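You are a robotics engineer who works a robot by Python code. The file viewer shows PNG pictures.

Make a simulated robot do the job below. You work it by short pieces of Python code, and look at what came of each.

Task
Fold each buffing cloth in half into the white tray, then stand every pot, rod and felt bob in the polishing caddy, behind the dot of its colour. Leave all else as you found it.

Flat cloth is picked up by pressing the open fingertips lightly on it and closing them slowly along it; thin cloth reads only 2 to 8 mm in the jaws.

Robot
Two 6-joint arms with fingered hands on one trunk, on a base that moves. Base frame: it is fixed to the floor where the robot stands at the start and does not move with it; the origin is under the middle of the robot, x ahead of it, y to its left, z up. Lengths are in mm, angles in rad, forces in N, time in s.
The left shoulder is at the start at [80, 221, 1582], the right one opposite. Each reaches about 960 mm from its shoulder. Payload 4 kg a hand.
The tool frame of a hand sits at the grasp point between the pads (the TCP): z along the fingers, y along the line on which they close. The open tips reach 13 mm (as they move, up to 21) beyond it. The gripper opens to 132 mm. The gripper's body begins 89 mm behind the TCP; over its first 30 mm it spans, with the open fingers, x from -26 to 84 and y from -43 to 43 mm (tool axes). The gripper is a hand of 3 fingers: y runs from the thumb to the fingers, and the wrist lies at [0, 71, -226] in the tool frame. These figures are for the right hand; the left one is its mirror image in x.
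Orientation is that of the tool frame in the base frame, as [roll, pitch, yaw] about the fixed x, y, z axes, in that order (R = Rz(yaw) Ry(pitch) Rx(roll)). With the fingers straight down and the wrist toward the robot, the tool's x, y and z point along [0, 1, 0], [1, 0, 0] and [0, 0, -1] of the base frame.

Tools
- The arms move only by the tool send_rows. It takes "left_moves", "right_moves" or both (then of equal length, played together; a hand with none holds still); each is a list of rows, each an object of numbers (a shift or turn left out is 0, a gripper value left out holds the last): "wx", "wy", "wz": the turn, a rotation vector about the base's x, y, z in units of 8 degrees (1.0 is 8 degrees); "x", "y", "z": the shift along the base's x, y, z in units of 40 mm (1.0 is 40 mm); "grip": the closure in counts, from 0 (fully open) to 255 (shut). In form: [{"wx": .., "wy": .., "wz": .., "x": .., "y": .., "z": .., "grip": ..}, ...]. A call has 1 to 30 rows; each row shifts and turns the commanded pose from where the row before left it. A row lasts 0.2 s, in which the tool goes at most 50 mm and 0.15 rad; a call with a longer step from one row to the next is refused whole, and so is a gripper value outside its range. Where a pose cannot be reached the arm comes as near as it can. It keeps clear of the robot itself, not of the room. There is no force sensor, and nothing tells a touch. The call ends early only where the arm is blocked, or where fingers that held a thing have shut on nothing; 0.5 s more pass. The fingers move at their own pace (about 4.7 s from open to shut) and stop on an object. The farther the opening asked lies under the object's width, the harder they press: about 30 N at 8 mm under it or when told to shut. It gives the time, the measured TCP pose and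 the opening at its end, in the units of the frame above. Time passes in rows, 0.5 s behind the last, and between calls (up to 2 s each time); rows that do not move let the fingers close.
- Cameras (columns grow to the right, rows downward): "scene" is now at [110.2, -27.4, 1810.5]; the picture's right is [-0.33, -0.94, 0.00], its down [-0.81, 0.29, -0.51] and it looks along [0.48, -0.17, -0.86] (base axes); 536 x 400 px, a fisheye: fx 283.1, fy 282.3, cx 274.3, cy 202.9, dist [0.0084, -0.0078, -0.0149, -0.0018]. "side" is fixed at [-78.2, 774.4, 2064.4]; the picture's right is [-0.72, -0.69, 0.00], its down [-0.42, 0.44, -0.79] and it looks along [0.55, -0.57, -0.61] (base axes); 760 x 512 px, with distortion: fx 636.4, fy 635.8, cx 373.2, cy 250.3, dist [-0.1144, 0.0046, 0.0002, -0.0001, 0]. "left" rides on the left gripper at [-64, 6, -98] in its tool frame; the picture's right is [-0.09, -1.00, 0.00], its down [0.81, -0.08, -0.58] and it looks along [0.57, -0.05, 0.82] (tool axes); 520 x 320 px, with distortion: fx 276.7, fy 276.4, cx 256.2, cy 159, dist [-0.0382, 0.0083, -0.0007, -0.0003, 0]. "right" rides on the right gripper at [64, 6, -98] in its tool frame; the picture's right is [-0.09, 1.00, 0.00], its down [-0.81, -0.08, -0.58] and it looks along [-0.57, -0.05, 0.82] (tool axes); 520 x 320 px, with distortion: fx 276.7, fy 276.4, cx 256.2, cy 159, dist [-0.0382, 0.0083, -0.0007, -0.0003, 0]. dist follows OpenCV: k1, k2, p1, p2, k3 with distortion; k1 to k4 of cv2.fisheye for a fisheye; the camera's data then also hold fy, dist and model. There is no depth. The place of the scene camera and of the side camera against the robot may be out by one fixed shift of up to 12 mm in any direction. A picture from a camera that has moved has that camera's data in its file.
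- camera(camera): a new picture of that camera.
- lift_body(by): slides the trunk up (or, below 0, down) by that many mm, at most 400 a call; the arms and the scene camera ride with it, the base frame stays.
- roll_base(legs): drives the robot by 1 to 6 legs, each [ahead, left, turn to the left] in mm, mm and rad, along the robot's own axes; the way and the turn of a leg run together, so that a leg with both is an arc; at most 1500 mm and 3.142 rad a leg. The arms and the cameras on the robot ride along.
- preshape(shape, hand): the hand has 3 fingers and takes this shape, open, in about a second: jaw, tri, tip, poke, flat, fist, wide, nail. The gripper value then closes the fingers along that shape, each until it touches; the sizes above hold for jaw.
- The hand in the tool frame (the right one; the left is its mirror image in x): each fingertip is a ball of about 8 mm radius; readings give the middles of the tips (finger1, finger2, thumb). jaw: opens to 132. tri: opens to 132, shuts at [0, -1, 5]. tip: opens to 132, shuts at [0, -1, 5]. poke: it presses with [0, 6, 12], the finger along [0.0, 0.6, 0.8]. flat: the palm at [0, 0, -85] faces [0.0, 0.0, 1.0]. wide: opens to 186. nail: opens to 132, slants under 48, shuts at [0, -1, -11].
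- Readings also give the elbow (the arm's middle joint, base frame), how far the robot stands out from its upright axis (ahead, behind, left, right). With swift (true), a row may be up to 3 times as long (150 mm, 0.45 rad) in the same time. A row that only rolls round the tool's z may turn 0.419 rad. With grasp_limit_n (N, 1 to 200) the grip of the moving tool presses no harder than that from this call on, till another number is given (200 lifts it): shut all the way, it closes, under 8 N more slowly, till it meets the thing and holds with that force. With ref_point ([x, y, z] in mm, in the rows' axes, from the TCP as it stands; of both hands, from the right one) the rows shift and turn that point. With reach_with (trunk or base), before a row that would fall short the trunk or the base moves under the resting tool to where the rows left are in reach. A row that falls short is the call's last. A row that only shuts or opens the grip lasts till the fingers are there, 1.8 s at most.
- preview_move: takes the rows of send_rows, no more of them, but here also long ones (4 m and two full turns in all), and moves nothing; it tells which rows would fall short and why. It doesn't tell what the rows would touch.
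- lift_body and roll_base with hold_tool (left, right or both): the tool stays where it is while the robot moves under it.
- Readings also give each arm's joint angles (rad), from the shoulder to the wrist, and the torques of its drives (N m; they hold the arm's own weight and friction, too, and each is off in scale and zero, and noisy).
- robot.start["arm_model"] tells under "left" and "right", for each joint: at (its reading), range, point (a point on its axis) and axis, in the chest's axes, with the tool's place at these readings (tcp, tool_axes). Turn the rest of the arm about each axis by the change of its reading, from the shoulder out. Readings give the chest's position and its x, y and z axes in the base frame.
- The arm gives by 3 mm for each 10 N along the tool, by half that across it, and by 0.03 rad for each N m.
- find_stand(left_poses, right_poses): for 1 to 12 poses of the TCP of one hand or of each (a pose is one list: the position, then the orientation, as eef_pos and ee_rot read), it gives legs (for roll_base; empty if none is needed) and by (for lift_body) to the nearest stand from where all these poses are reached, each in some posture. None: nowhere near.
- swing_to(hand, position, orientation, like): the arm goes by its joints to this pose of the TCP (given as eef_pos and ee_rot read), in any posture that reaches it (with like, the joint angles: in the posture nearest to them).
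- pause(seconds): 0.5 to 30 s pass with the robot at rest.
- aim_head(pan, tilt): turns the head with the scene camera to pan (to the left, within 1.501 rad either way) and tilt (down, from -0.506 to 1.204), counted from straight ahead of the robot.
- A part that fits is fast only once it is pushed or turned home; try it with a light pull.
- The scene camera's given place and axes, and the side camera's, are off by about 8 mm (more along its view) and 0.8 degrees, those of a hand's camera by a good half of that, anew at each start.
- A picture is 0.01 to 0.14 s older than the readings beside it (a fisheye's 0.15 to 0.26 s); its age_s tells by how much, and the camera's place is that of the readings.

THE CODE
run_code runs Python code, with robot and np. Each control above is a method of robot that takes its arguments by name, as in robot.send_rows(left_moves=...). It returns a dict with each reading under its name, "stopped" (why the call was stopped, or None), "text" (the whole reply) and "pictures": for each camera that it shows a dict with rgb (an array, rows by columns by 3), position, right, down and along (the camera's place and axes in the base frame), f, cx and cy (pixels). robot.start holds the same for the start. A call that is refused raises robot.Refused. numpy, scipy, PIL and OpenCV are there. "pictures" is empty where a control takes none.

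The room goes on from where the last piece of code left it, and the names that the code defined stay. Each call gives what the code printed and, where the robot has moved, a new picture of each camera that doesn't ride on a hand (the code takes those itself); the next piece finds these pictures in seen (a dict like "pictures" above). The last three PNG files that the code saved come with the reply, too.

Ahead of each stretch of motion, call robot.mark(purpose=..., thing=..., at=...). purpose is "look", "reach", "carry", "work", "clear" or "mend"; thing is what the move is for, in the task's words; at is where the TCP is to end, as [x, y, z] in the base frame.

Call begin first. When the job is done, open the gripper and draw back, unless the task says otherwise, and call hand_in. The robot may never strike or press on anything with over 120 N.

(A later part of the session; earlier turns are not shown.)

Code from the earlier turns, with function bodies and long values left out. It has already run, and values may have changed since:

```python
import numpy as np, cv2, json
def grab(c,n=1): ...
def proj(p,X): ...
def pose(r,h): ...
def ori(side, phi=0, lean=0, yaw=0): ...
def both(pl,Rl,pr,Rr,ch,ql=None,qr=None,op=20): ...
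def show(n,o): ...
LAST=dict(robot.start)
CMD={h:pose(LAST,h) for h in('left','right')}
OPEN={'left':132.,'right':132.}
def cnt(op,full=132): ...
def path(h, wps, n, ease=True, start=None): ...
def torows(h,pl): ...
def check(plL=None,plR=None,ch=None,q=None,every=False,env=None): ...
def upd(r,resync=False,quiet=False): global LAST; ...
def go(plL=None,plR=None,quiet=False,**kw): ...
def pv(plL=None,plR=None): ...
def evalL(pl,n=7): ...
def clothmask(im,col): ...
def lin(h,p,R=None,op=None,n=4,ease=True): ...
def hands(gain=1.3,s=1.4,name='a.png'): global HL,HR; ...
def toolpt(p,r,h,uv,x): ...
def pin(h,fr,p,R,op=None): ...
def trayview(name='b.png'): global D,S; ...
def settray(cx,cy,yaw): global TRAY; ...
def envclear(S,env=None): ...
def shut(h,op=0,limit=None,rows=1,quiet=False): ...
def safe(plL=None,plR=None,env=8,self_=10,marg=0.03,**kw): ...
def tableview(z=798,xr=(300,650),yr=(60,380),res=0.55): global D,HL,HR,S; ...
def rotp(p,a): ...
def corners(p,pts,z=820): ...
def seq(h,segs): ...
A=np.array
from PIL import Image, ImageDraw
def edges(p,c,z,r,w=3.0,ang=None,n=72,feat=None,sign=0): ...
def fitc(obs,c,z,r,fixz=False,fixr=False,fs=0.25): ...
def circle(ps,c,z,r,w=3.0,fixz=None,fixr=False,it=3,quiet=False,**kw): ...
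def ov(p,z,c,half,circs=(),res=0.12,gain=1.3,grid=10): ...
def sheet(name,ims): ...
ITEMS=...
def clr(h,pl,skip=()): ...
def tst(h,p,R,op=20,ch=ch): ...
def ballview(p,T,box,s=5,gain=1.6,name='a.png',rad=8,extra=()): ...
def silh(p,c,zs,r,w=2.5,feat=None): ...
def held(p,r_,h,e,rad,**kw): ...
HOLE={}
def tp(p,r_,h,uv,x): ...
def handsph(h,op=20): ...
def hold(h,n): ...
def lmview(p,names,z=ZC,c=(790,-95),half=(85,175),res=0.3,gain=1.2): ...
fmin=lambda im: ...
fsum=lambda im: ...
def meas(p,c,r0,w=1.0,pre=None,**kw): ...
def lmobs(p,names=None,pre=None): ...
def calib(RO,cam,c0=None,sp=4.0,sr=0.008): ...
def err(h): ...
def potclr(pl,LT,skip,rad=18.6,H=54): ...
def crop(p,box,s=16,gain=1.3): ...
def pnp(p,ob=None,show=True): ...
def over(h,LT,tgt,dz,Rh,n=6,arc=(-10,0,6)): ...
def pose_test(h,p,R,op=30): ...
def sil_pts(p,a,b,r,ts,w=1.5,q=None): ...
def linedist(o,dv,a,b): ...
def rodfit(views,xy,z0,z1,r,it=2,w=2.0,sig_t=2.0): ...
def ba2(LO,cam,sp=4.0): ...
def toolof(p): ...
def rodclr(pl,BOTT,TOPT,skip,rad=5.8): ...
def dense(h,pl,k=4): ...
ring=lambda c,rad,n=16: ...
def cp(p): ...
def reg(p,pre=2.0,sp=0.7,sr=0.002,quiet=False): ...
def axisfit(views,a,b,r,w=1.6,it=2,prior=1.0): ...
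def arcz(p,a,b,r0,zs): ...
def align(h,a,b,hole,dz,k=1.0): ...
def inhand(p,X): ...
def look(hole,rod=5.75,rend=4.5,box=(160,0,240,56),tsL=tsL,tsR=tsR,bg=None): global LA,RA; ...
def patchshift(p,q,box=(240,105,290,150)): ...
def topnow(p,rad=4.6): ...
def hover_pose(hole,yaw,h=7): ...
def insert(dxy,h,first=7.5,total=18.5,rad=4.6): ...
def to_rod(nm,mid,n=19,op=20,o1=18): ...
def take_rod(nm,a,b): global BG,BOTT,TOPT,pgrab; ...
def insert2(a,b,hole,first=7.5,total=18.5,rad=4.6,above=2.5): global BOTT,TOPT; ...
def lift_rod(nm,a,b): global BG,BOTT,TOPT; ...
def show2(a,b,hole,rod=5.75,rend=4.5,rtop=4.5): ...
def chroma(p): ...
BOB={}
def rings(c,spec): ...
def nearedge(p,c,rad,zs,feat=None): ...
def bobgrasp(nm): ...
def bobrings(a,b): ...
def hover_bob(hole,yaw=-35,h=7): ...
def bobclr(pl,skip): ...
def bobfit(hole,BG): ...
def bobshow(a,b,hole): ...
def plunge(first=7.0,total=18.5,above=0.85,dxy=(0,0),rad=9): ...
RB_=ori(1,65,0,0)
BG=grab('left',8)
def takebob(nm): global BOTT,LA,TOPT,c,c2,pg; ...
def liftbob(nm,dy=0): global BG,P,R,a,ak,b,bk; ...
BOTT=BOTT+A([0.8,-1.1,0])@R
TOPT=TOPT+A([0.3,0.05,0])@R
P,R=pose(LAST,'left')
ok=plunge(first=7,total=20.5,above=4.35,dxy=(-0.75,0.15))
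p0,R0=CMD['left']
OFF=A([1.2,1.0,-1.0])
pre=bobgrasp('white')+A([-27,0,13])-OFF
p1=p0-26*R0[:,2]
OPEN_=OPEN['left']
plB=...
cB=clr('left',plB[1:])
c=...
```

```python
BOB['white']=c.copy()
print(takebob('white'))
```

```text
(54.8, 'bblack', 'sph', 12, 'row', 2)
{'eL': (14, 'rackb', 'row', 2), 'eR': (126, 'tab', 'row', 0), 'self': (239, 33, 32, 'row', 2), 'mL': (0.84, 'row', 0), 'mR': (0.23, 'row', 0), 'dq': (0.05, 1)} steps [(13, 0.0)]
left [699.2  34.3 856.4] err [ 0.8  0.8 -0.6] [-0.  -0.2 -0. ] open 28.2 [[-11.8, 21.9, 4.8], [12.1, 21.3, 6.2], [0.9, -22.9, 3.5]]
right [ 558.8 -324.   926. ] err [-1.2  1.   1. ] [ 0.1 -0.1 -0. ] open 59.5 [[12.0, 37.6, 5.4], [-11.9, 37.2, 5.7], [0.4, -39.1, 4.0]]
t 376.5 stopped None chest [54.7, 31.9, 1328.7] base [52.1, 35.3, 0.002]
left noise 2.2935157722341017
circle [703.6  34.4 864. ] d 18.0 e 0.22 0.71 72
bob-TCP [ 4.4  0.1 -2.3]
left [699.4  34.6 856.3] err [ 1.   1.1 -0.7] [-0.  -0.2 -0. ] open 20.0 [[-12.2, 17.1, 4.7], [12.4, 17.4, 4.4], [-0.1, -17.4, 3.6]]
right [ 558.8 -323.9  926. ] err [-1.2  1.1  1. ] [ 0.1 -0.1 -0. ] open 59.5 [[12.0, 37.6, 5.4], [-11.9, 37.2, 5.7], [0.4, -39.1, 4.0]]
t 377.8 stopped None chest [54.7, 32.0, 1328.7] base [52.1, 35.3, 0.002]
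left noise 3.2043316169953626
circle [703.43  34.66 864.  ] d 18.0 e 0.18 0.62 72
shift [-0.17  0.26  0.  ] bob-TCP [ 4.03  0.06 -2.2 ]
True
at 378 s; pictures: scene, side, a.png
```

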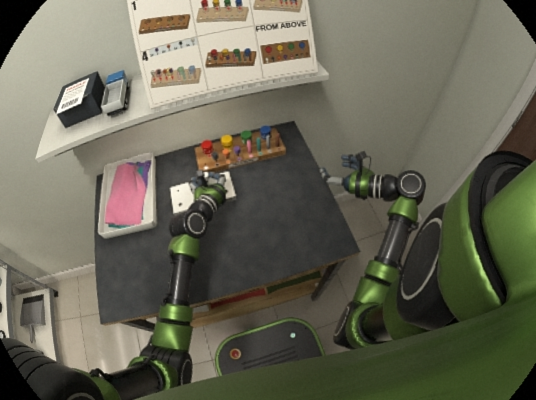

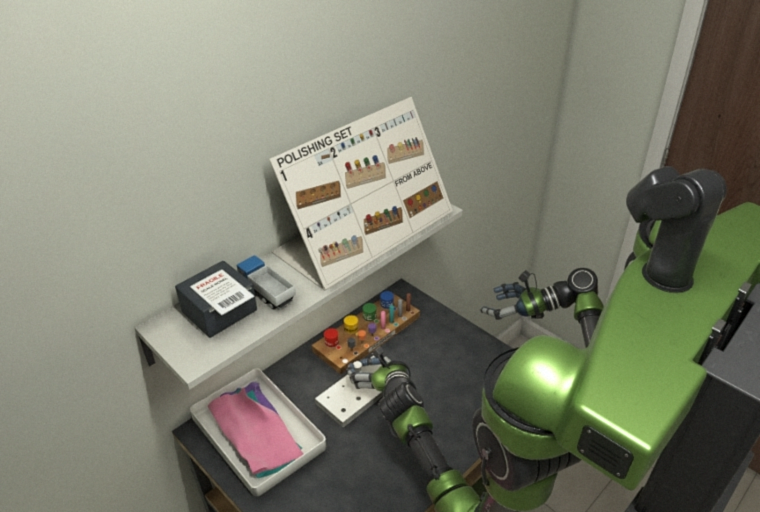

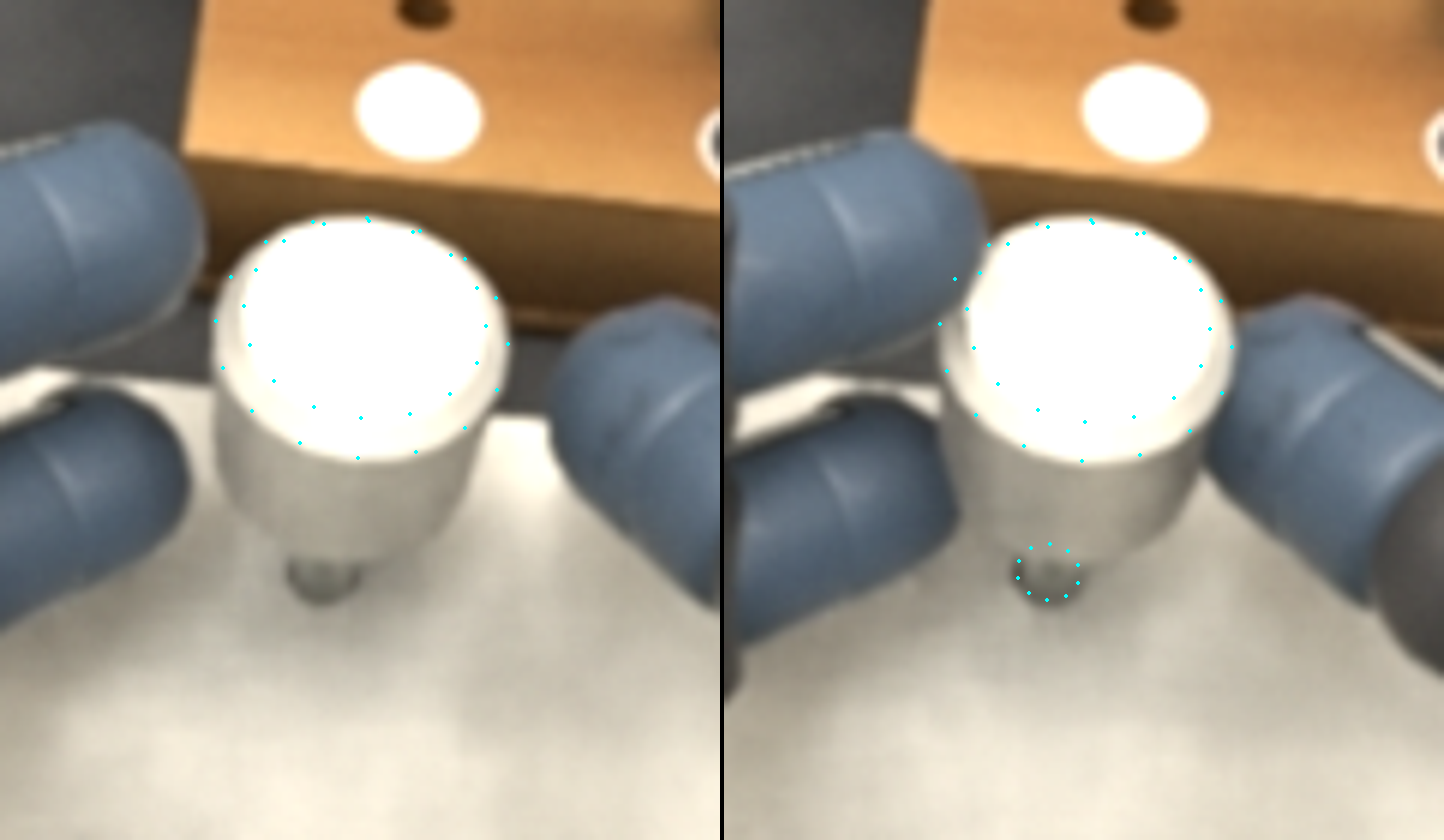

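```python
liftbob('white',0)
```

```text
left [699.1  34.2 884.2] err [ 0.7  0.7 -1.8] [-0.  -0.2 -0. ] open 20.0 [[-12.2, 17.1, 4.7], [12.4, 17.4, 4.4], [-0.1, -17.4, 3.6]]
right [ 558.8 -324.   925.9] err [-1.2  1.   0.9] [ 0.1 -0.1 -0. ] open 59.5 [[12.0, 37.6, 5.4], [-11.9, 37.2, 5.7], [0.4, -39.1, 4.0]]
t 379.1 stopped None chest [54.7, 32.0, 1328.6] base [52.1, 35.2, 0.002]
left noise 3.4804868163602976
[703.29677938  33.99830797 831.9       ] [703.12694619  34.25787329 891.9       ] [-0.25 -0.09]
bottom [704.04  33.07 831.9 ] top [703.13  34.3  891.9 ] d [5.91] e 0.04 [24]
[ 0.74 -0.93  0.  ] [-0.    0.04  0.  ]
at 379 s; pictures: scene, side, a.png
```

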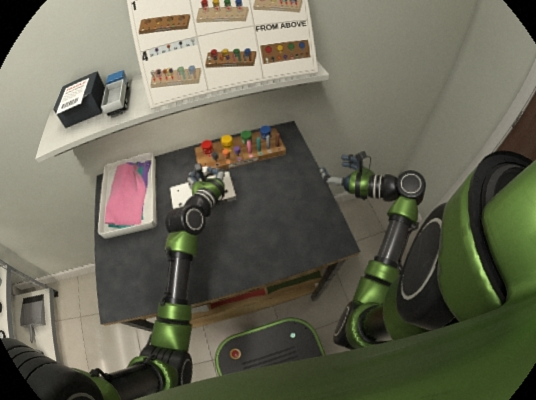

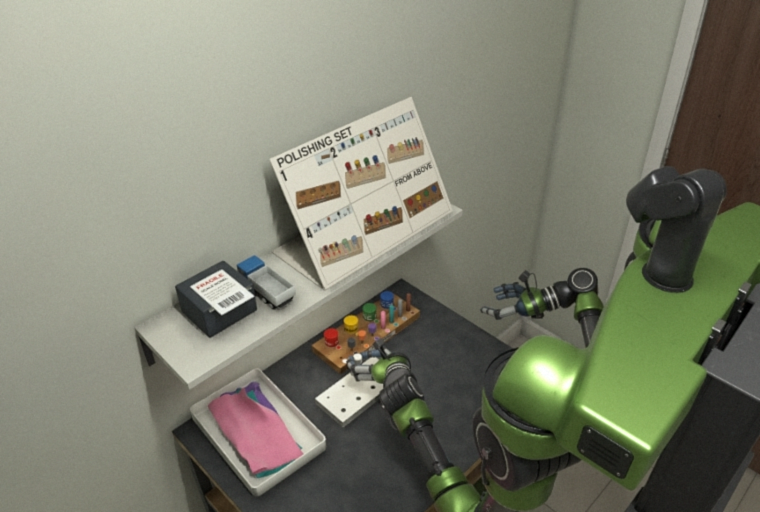

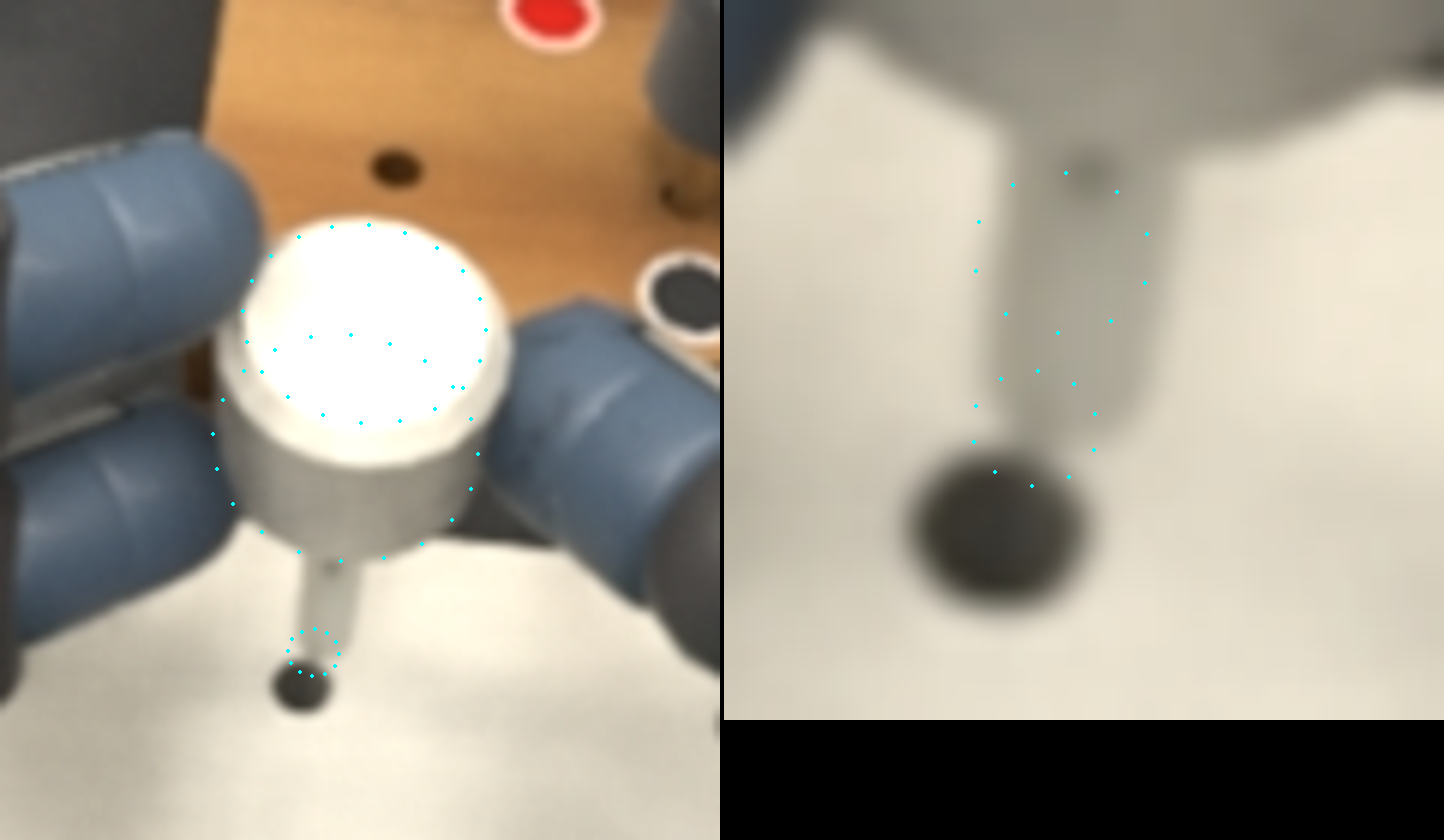

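```python
BOTT=BOTT+A([1.3,-1.1,0])@R
ITEMS.pop('bwhite',None)
hole=HOLE['white']; ph,Rh=hover_bob(hole,h=4.8); ph=ph-A([1.1,0.3,0])
p0=CMD['left'][0]
pl=seq('left',[([(0.3,p0+A([14,0,8]),ori(1,65,0,-11),0),(0.85,ph+A([-3,0.5,7]),Rh,0),(1,ph,Rh,0)],8)])
c1,c2_=clr('left',pl),bobclr(pl,())
print(ph,c1,c2_,[round(float((q[0]+q[1]@BOTT)[2]),1) for q in pl])
if c1[0]>8 and c2_[0]>4 and safe(pl):
    r=go(pl,None)
    LA=grab('left',6); RA=grab('right',6); reg(LA); reg(RA)
    P,R=pose(LAST,'left'); ak=P+R@BOTT+LA['adj'][:3]; bk=P+R@TOPT+LA['adj'][:3]; print((ak-hole).round(2),(bk-hole).round(2))
    bobshow(ak,bk,hole); print(err('left'))
    try: a,b,ak,bk=bobfit(hole,BG)
    except Exception as ex: print('fit failed',ex)
```

```text
[768.88707888  28.07839311 885.57018884] (18.3, 'bblack', 'sph', 12, 'row', 7) (5.1, 'caddy', 7) [836.8, 840.5, 841.7, 841.5, 841.1, 840.4, 838.1, 833.1]
{'eL': (36, 'caddy', 'row', 7), 'eR': (126, 'tab', 'row', 0), 'self': (239, 33, 32, 'row', 0), 'mL': (0.69, 'row', 6), 'mR': (0.23, 'row', 0), 'dq': (0.14, 3)} steps [(19, 0.118)]
left [770.   28.8 885.1] err [ 1.1  0.7 -0.5] [-0.1 -0.1 -0. ] open 20.0 [[-12.2, 17.1, 4.7], [12.4, 17.4, 4.4], [-0.1, -17.4, 3.6]]
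right [ 558.7 -323.8  926. ] err [-1.3  1.2  1. ] [ 0.1 -0.1 -0. ] open 59.5 [[12.0, 37.6, 5.4], [-11.9, 37.2, 5.7], [0.4, -39.1, 4.0]]
t 381.2 stopped None chest [55.4, 32.1, 1328.7] base [52.1, 35.3, 0.002]
left noise 2.0907511583457645
right noise 4.008813516753187
reg left ['hwhite', 'dwhite', 'dorange', 'dpurple', 'dpink', 'dteal', 'dgrey', 'dyellowW'] [0.19 0.56 0.03] [0.04 0.02 0.07] rms px 0.12
reg right ['hwhite', 'dorange', 'dpink', 'dgrey', 'dbrown'] [-0.2   0.41 -0.25] [-0.05 -0.02  0.07] rms px 0.1
[-0.1   0.03  5.17] [-0.21  0.09 65.21]
[ 1.11292112  0.72160689 -0.47018884]
kinematic [-0.1   0.03  5.17] [-0.21  0.09 65.21] shoulder now/then [-0.1 -0.1] [-0.05 -0.07]
bottom [774.2   26.6  832.71] top [773.61  26.92 892.74] d [5.96 5.32] e 0.06 [24, 5]
fit [ 0.43 -0.17  5.17] [-0.17  0.15 65.21] end -2.5500000000000016 -0.3000000000000167
at 381 s; pictures: scene, side, a.png
```

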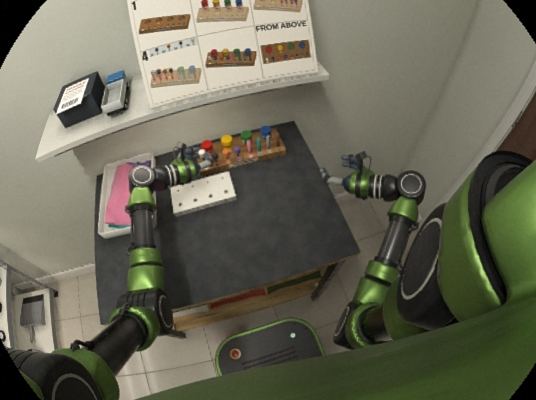

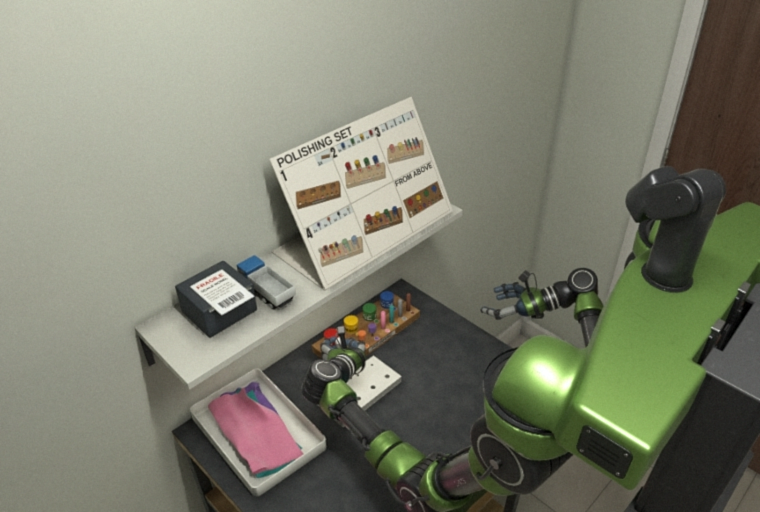

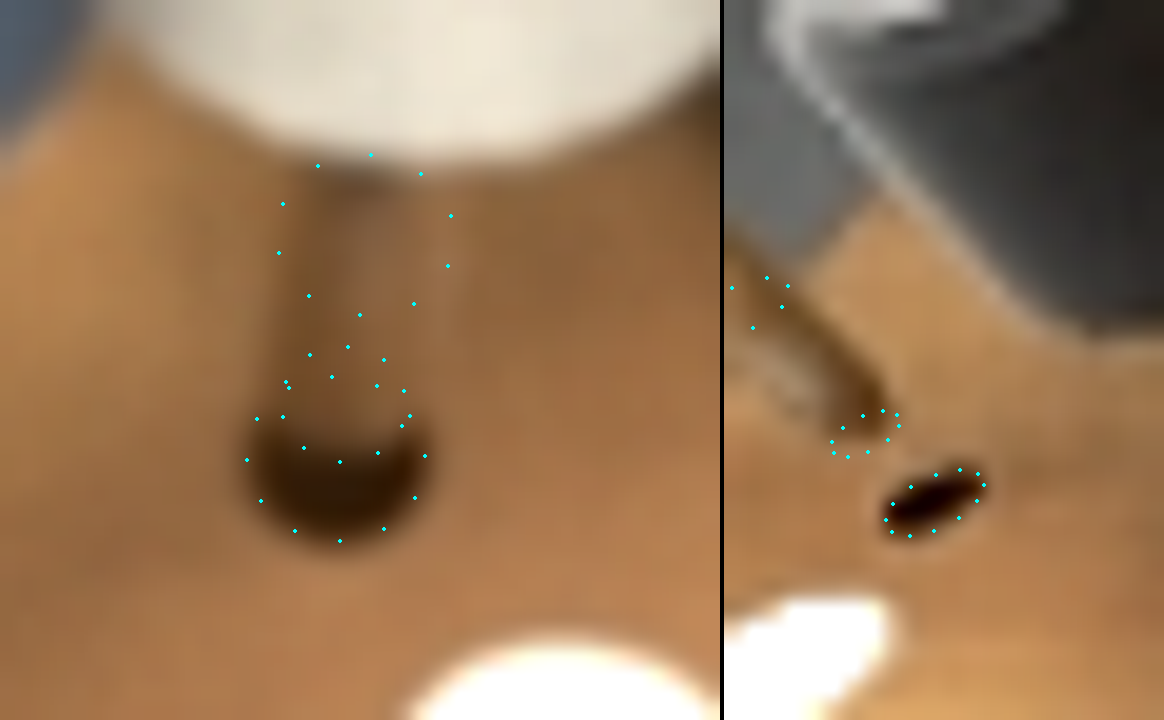

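```python
ok=plunge(first=7,total=20.3,above=5.2,dxy=(-0.6,0.3)); print(ok)
```

```text
left noise 2.753818011082651
top in hand [ 0.07 -0.17] [ 0.06 -0.06] err [ 1.1  0.7 -0.5] [ 1.8  1.  -0.8] [-0.41, 20.16, -0.98, 7.57, 0.79, 0.34, -0.2]
left [769.   29.  859.1] err [ 1.2  0.8 -1. ] [-0.1 -0.1 -0. ] open 19.5 [[-12.2, 17.1, 4.7], [12.4, 17.4, 4.4], [-0.1, -17.4, 3.6]]
right [ 558.9 -323.8  926. ] err [-1.1  1.2  1. ] [ 0.1 -0.1 -0. ] open 59.5 [[12.0, 37.6, 5.4], [-11.9, 37.2, 5.7], [0.4, -39.1, 4.0]]
t 383.8 stopped None chest [55.4, 32.1, 1328.7] base [52.1, 35.3, 0.002]
left noise 2.449283923107391
right noise 5.056372565112872
top in hand [ 0.1  -0.09] err [ 1.2  0.8 -1. ] [-0.68, 20.61, -0.74, 7.62, 0.95, 0.17, -0.06]
True
at 384 s; pictures: scene, side, a.png
```

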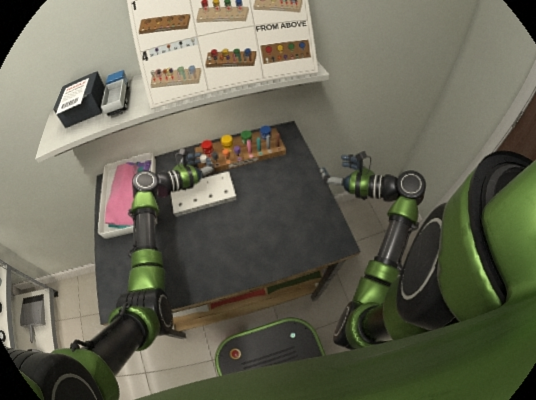

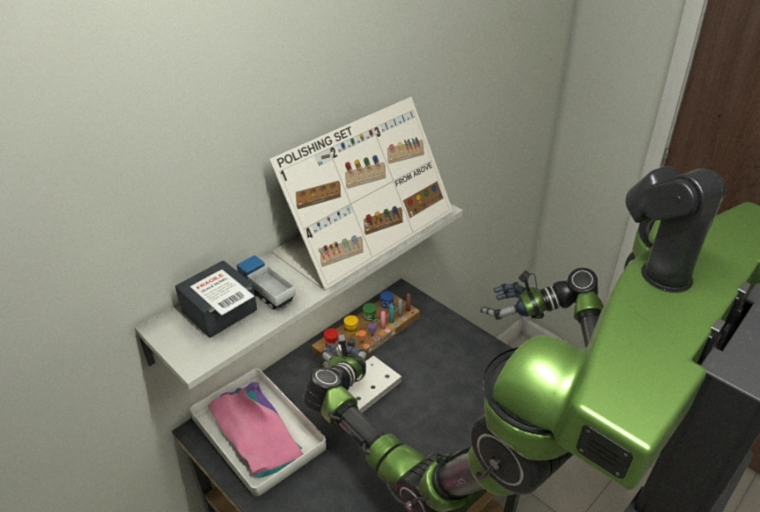

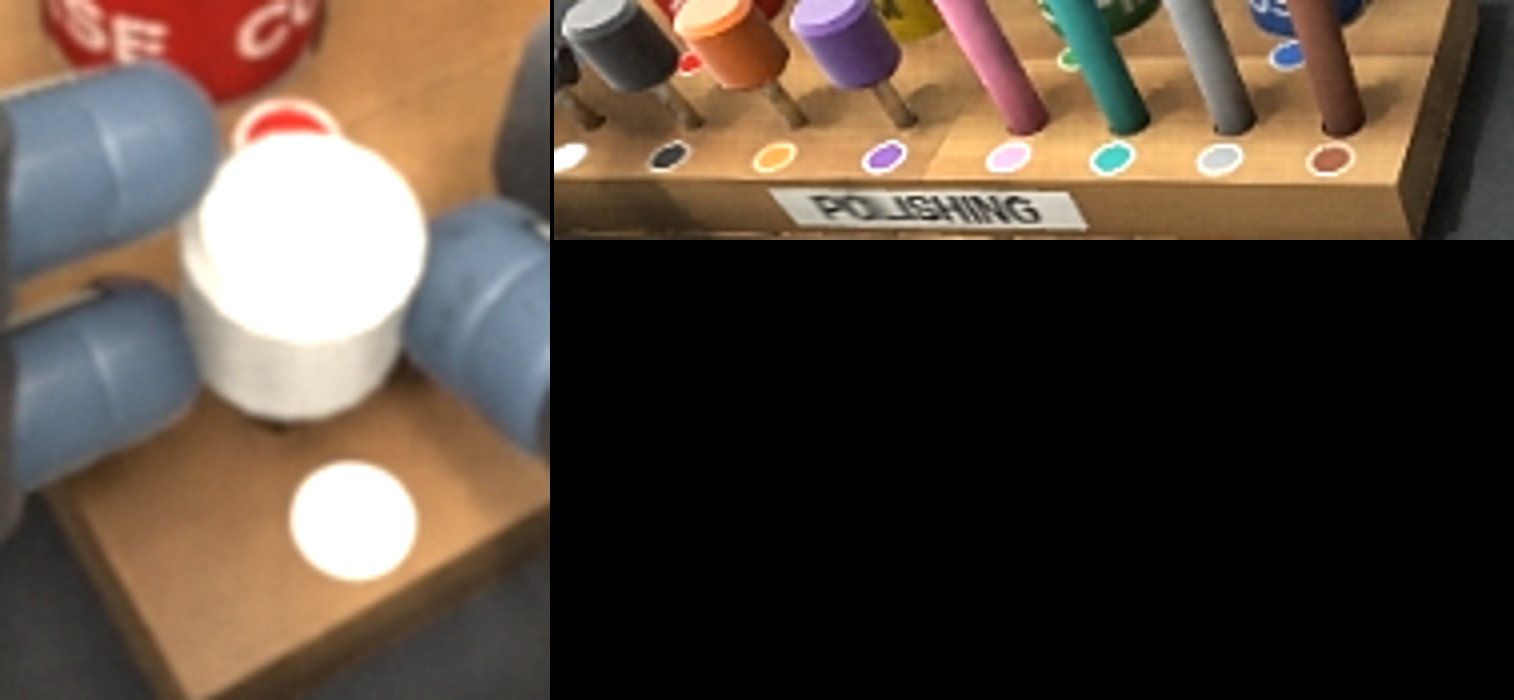

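```python
ITEMS['bwhite']=[HOLE['white'][0],HOLE['white'][1],11,866]
p0,R0=CMD['left']; p1=p0-26*R0[:,2]
print('release',clr('left',[(p0,R0,27)],skip=('bwhite',)))
OPEN_=OPEN['left']; OPEN['left']=27
pend=A([600,70,950.]); Rend=ori(1,63,0,-15)
plB=seq('left',[([(1,p1,R0,27)],2,False),([(0.25,A([712,58,893.]),ori(1,65,0,-31),36),(1,pend,Rend,70)],7)])
OPEN['left']=OPEN_
cB=clr('left',plB[1:]); print(cB)
if cB[0]>8 and safe(plB):
    robot.mark(purpose='clear',thing='white felt bob',at=list(pend))
    r=go([(p0,R0,27)],None)
    if r['left_opening']>25:
        r=go(plB,None)
        LA=grab('left',8); RA=grab('right',6); SC=grab('scene',6); SD=grab('side',6)
        sheet('a.png',[crop(LA,(0,0,520,320),s=3,gain=1.3)]); sheet('b.png',[crop(SD,(170,260,440,505),s=5,gain=1.2)])
```

```text
release (4.9, 'bblack', 'sph', 12, 'row', 0)
(13.1, 'bwhite', 'sph', 6, 'row', 0)
{'eL': (17, 'caddy', 'row', 0), 'eR': (126, 'tab', 'row', 0), 'self': (251, 33, 32, 'row', 5), 'mL': (0.41, 'row', 8), 'mR': (0.23, 'row', 0), 'dq': (0.15, 4)} steps [(30, 0.067)]
left [769.1  28.9 859. ] err [ 1.3  0.7 -1.1] [-0.1 -0.1 -0. ] open 26.8 [[-11.9, 21.1, 5.7], [12.6, 20.5, 4.9], [0.4, -21.4, 4.0]]
right [ 558.9 -323.8  926. ] err [-1.1  1.2  1. ] [ 0.1 -0.1 -0. ] open 59.5 [[12.0, 37.6, 5.4], [-11.9, 37.2, 5.7], [0.4, -39.1, 4.0]]
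t 385.0 stopped None chest [55.4, 32.1, 1328.7] base [52.1, 35.3, 0.002]
left [602.2  71.  949.3] err [ 2.2  1.  -0.7] [-0.2  0.   0.1] open 69.2 [[-11.3, 43.0, 4.8], [11.4, 43.8, 4.6], [-0.4, -44.0, 4.0]]
right [ 559.2 -323.8  925.9] err [-0.8  1.2  0.9] [ 0.1 -0.1 -0. ] open 59.5 [[12.0, 37.6, 5.4], [-11.9, 37.2, 5.7], [0.4, -39.1, 4.0]]
t 387.5 stopped None chest [54.5, 32.2, 1328.7] base [52.1, 35.3, 0.002]
left noise 4.0837375906526185
right noise 4.26105718771303
scene noise 1.65660709879578
side noise 2.343421579294122
at 387 s; pictures: scene, side, a.png, b.png
```

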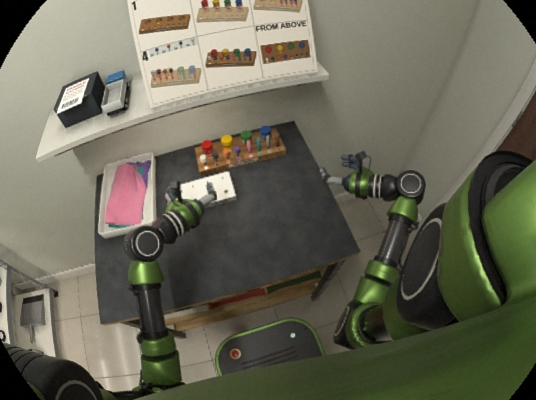

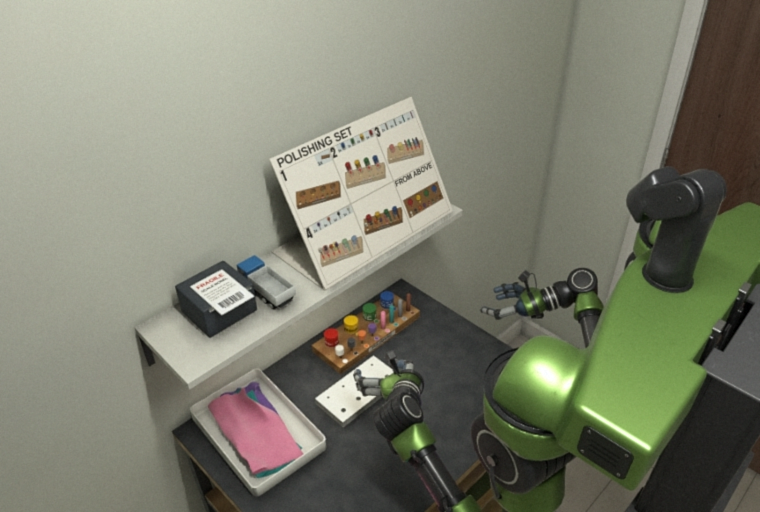

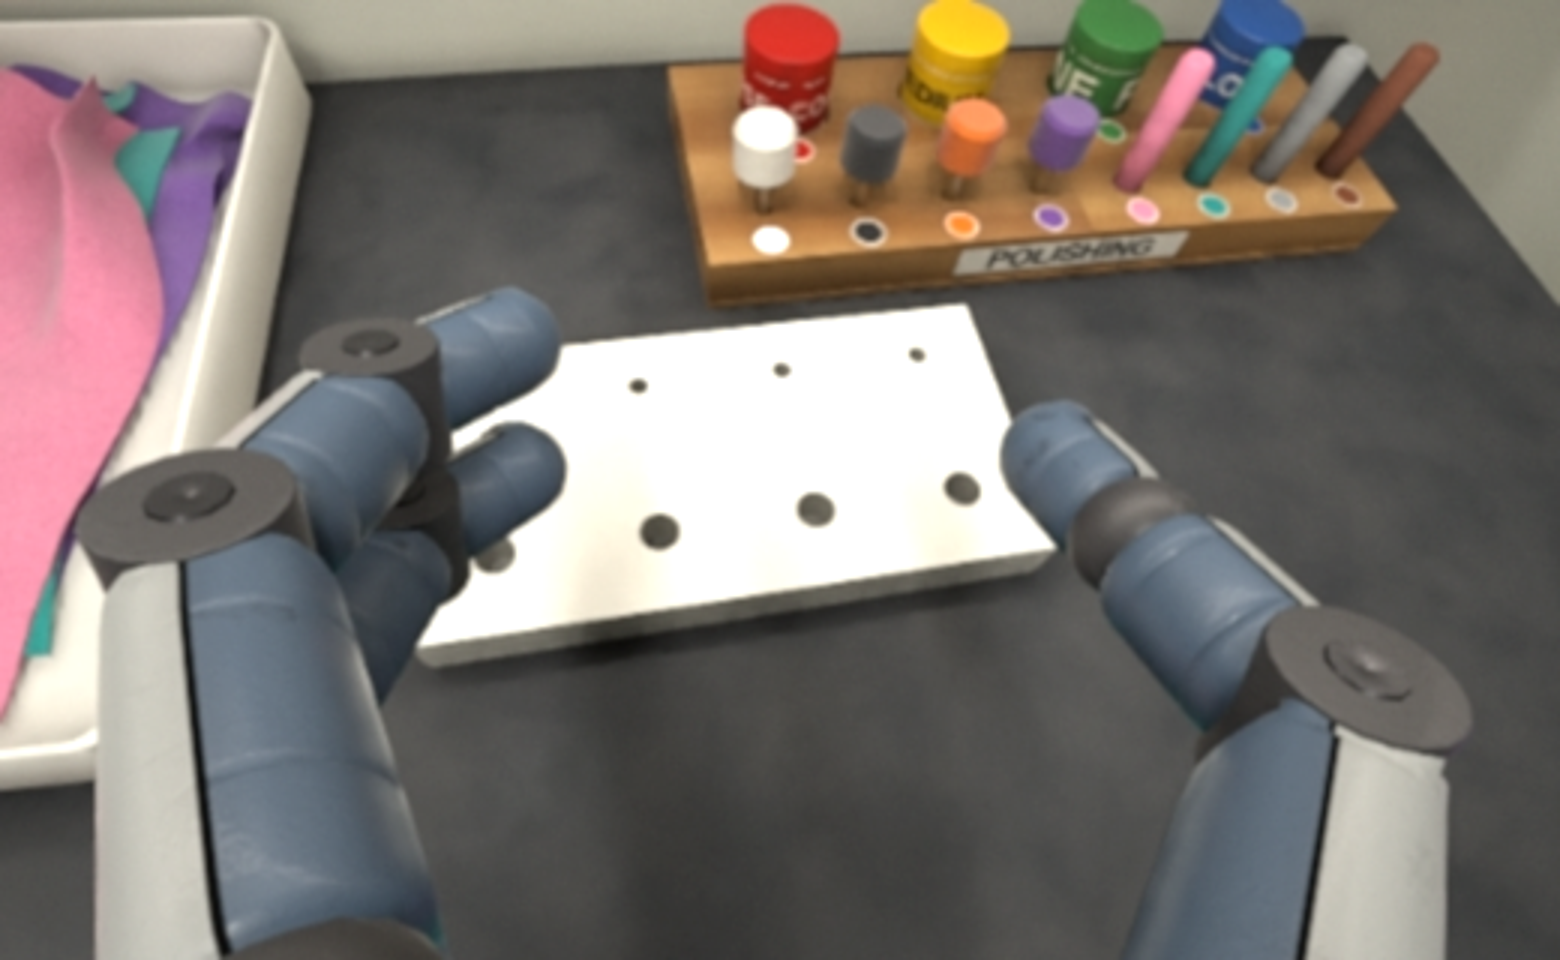

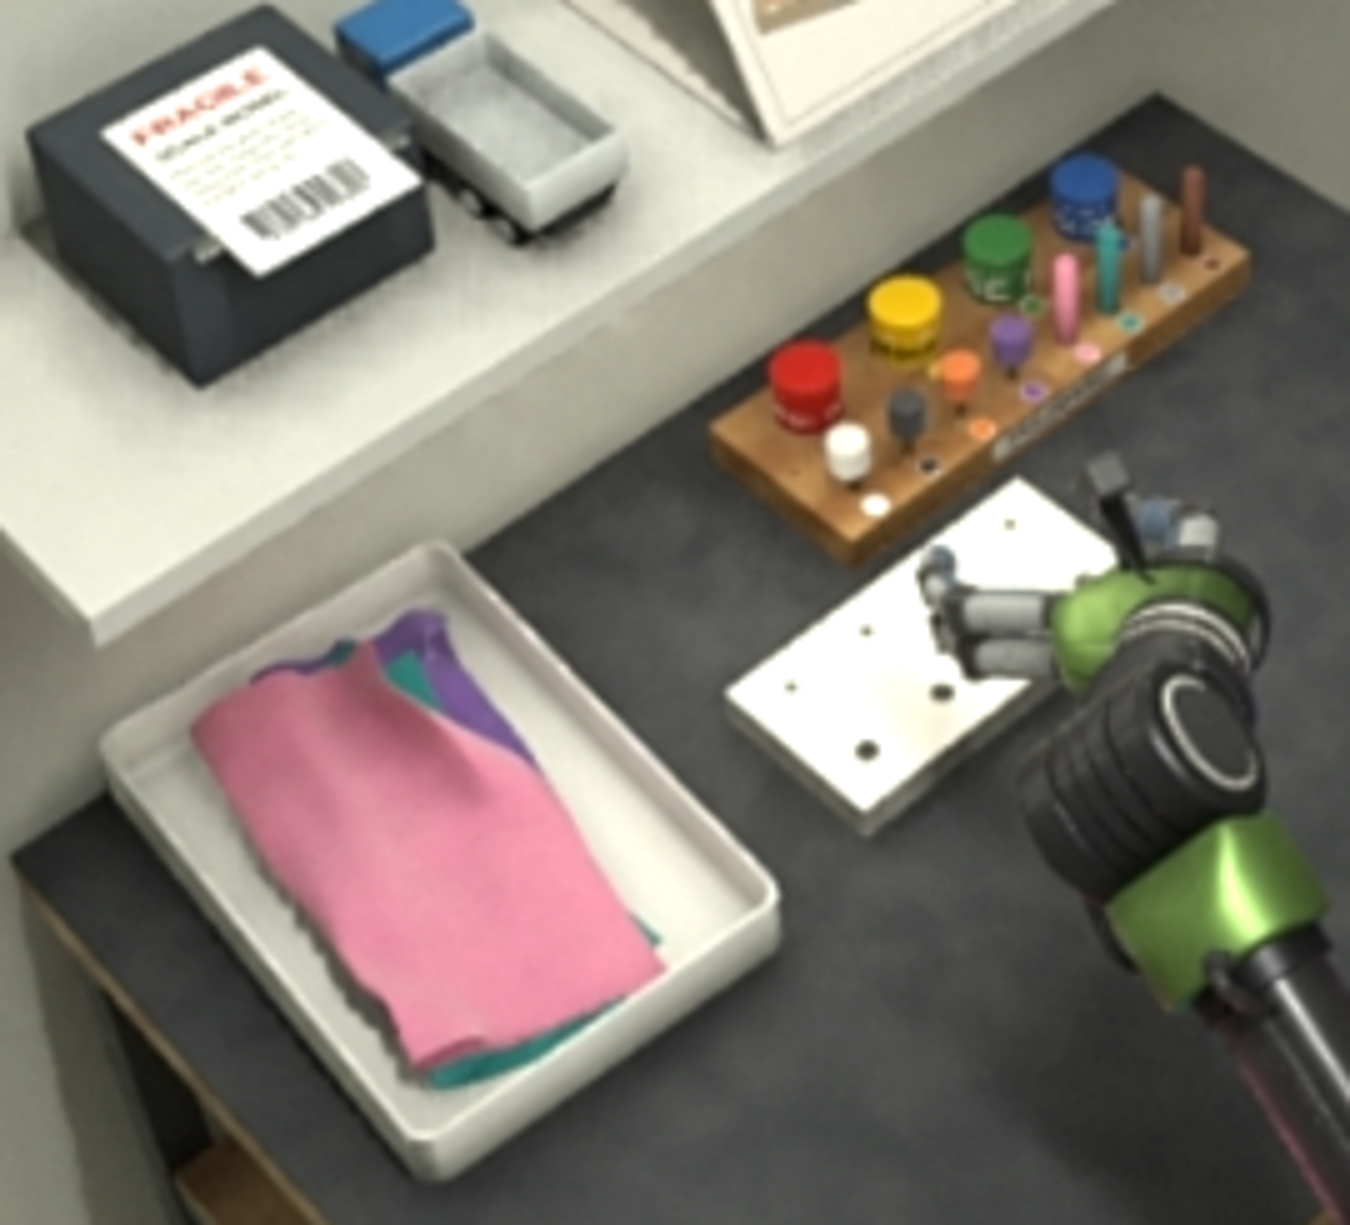

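```python
reg(LA)
for nm in ('white','black','orange','purple'):
    out=[]
    for z in (864.5,865.5,866.5):
        cc,_=circle(LA,HOLE[nm],z-2.1,11,w=2,it=3,fixr=True,quiet=True); out.append((z,(cc-HOLE[nm])[:2].round(1).tolist()))
    print(nm,out)
s0=robot.start['pictures']['side']['rgb']; s1=np.asarray(SD['rgb'])
def cr(im,box,s): 
    im=np.clip(np.asarray(im,float),0,255).astype(np.uint8)[box[1]:box[3],box[0]:box[2]]; return Image.fromarray(im).resize((int(im.shape[1]*s),int(im.shape[0]*s)),Image.BICUBIC)
sheet('a.png',[cr(s0,(120,80,560,512),2.1),cr(s1,(120,80,560,512),2.1)])
c0=robot.start['pictures']['scene']['rgb']
sheet('b.png',[cr(c0,(0,0,536,400),1.7),cr(SC['rgb'],(0,0,536,400),1.7)])
```

```text
reg left ['hwhite', 'dwhite', 'dorange', 'dpurple', 'dpink', 'dteal', 'dgrey'] [-0.1   0.66  0.08] [-0.02 -0.03  0.07] rms px 0.13
white [(864.5, [3.0, 1.0]), (865.5, [2.2, 1.4]), (866.5, [1.1, 1.8])]
black [(864.5, [1.5, -1.1]), (865.5, [0.4, -0.6]), (866.5, [-0.8, -0.0])]
orange [(864.5, [1.5, -1.1]), (865.5, [0.4, -0.4]), (866.5, [-0.7, 0.4])]
purple [(864.5, [1.6, -1.3]), (865.5, [0.4, -0.5]), (866.5, [-0.8, 0.3])]
at 387 s; pictures: a.png, b.png
```

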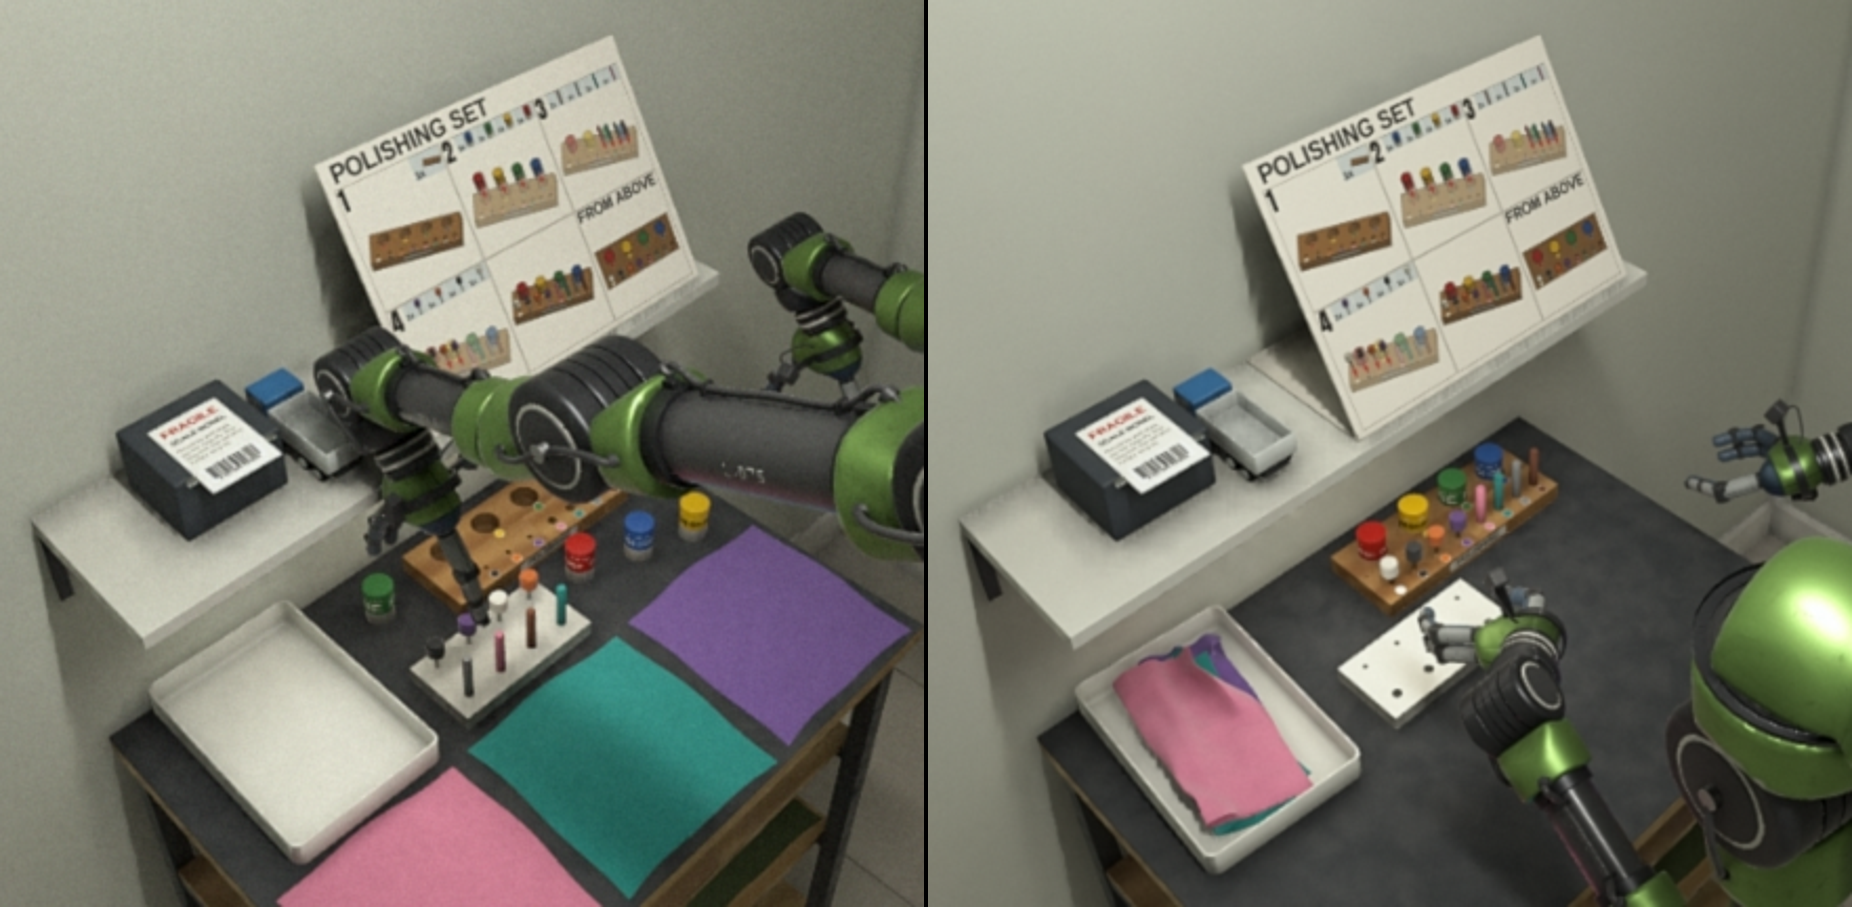

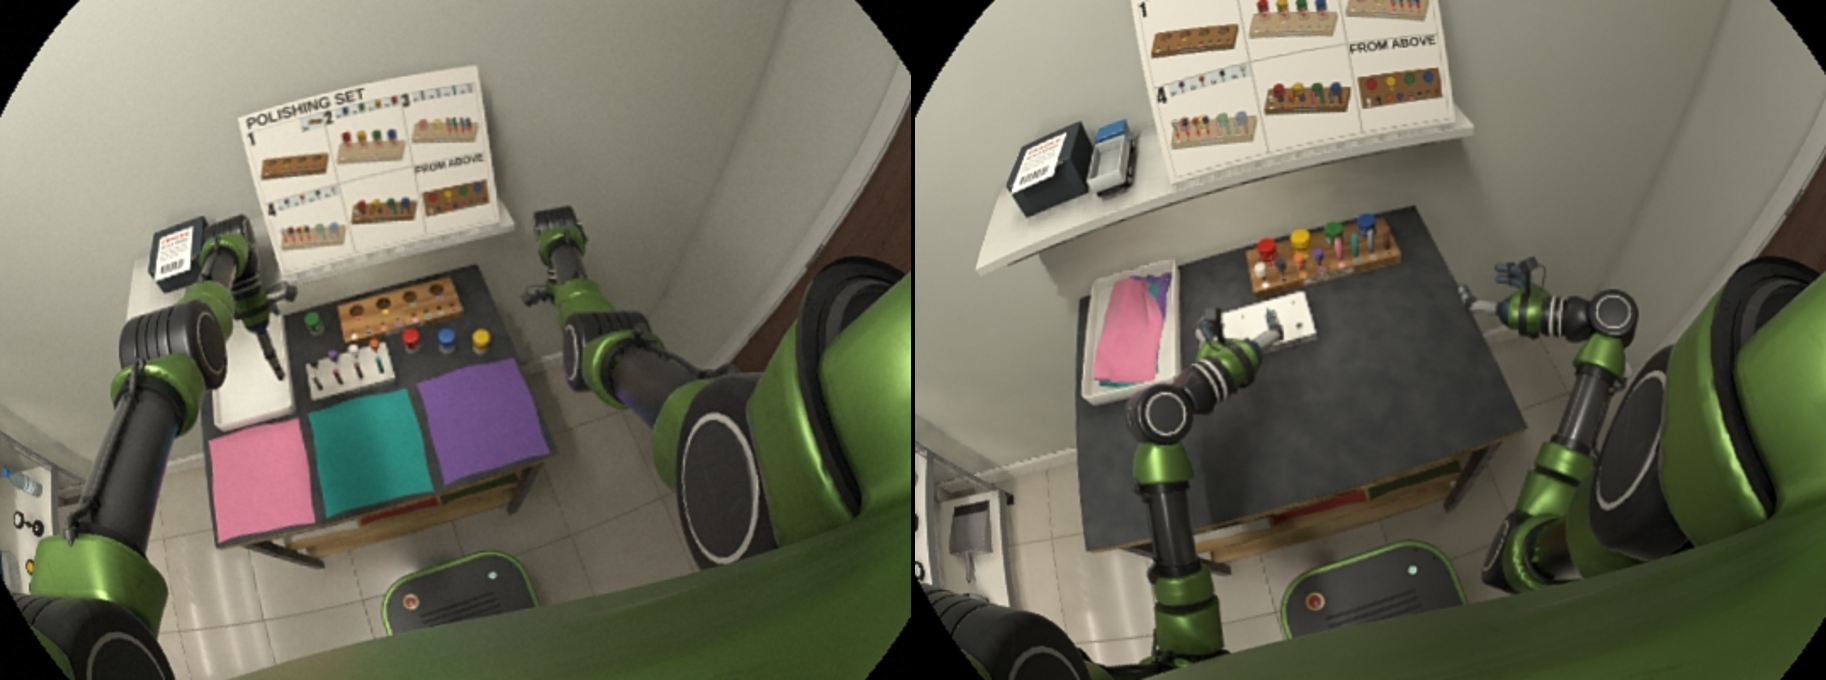

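```python
ex=[]
for nm in ('white','black'):
    h_=HOLE[nm]; ex+=ring(A([h_[0],h_[1],863.7]),11,14)+ring(A([h_[0],h_[1],847.8]),11,14)+ring(h_,3.2,6)
u,v=np.asarray(proj(cp(LA),HOLE['white'][None])).reshape(2).astype(int)
sheet('a.png',[ballview(LA,[],(u-22,v-42,u+58,v+18),s=14,gain=0.95,extra=ex,name=None)])
sheet('b.png',[crop(RA,(0,0,120,60),s=8,gain=1.2)])
```

```text
at 387 s; pictures: a.png, b.png
```

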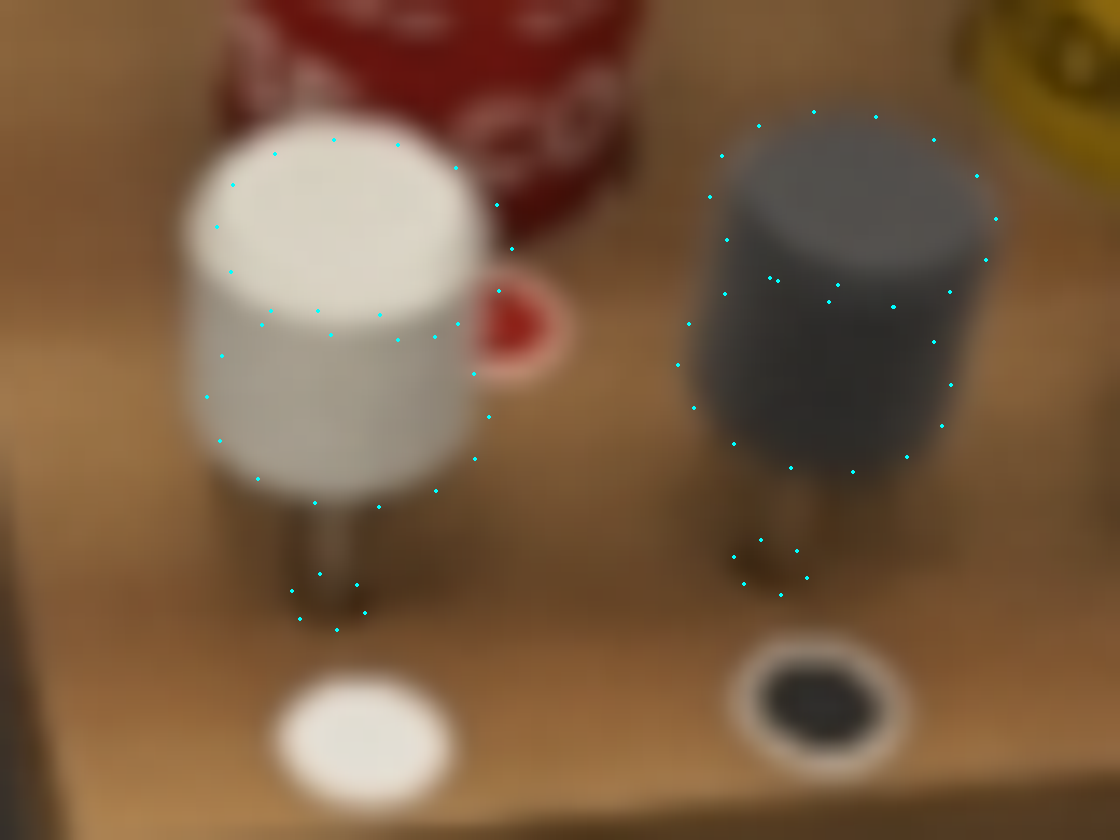

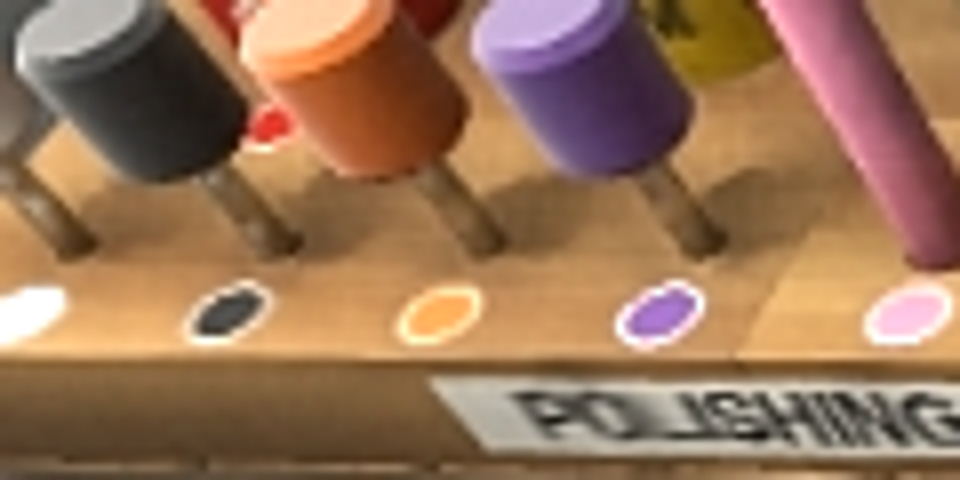

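Request:
hand_in()

```text
Handed in.
```

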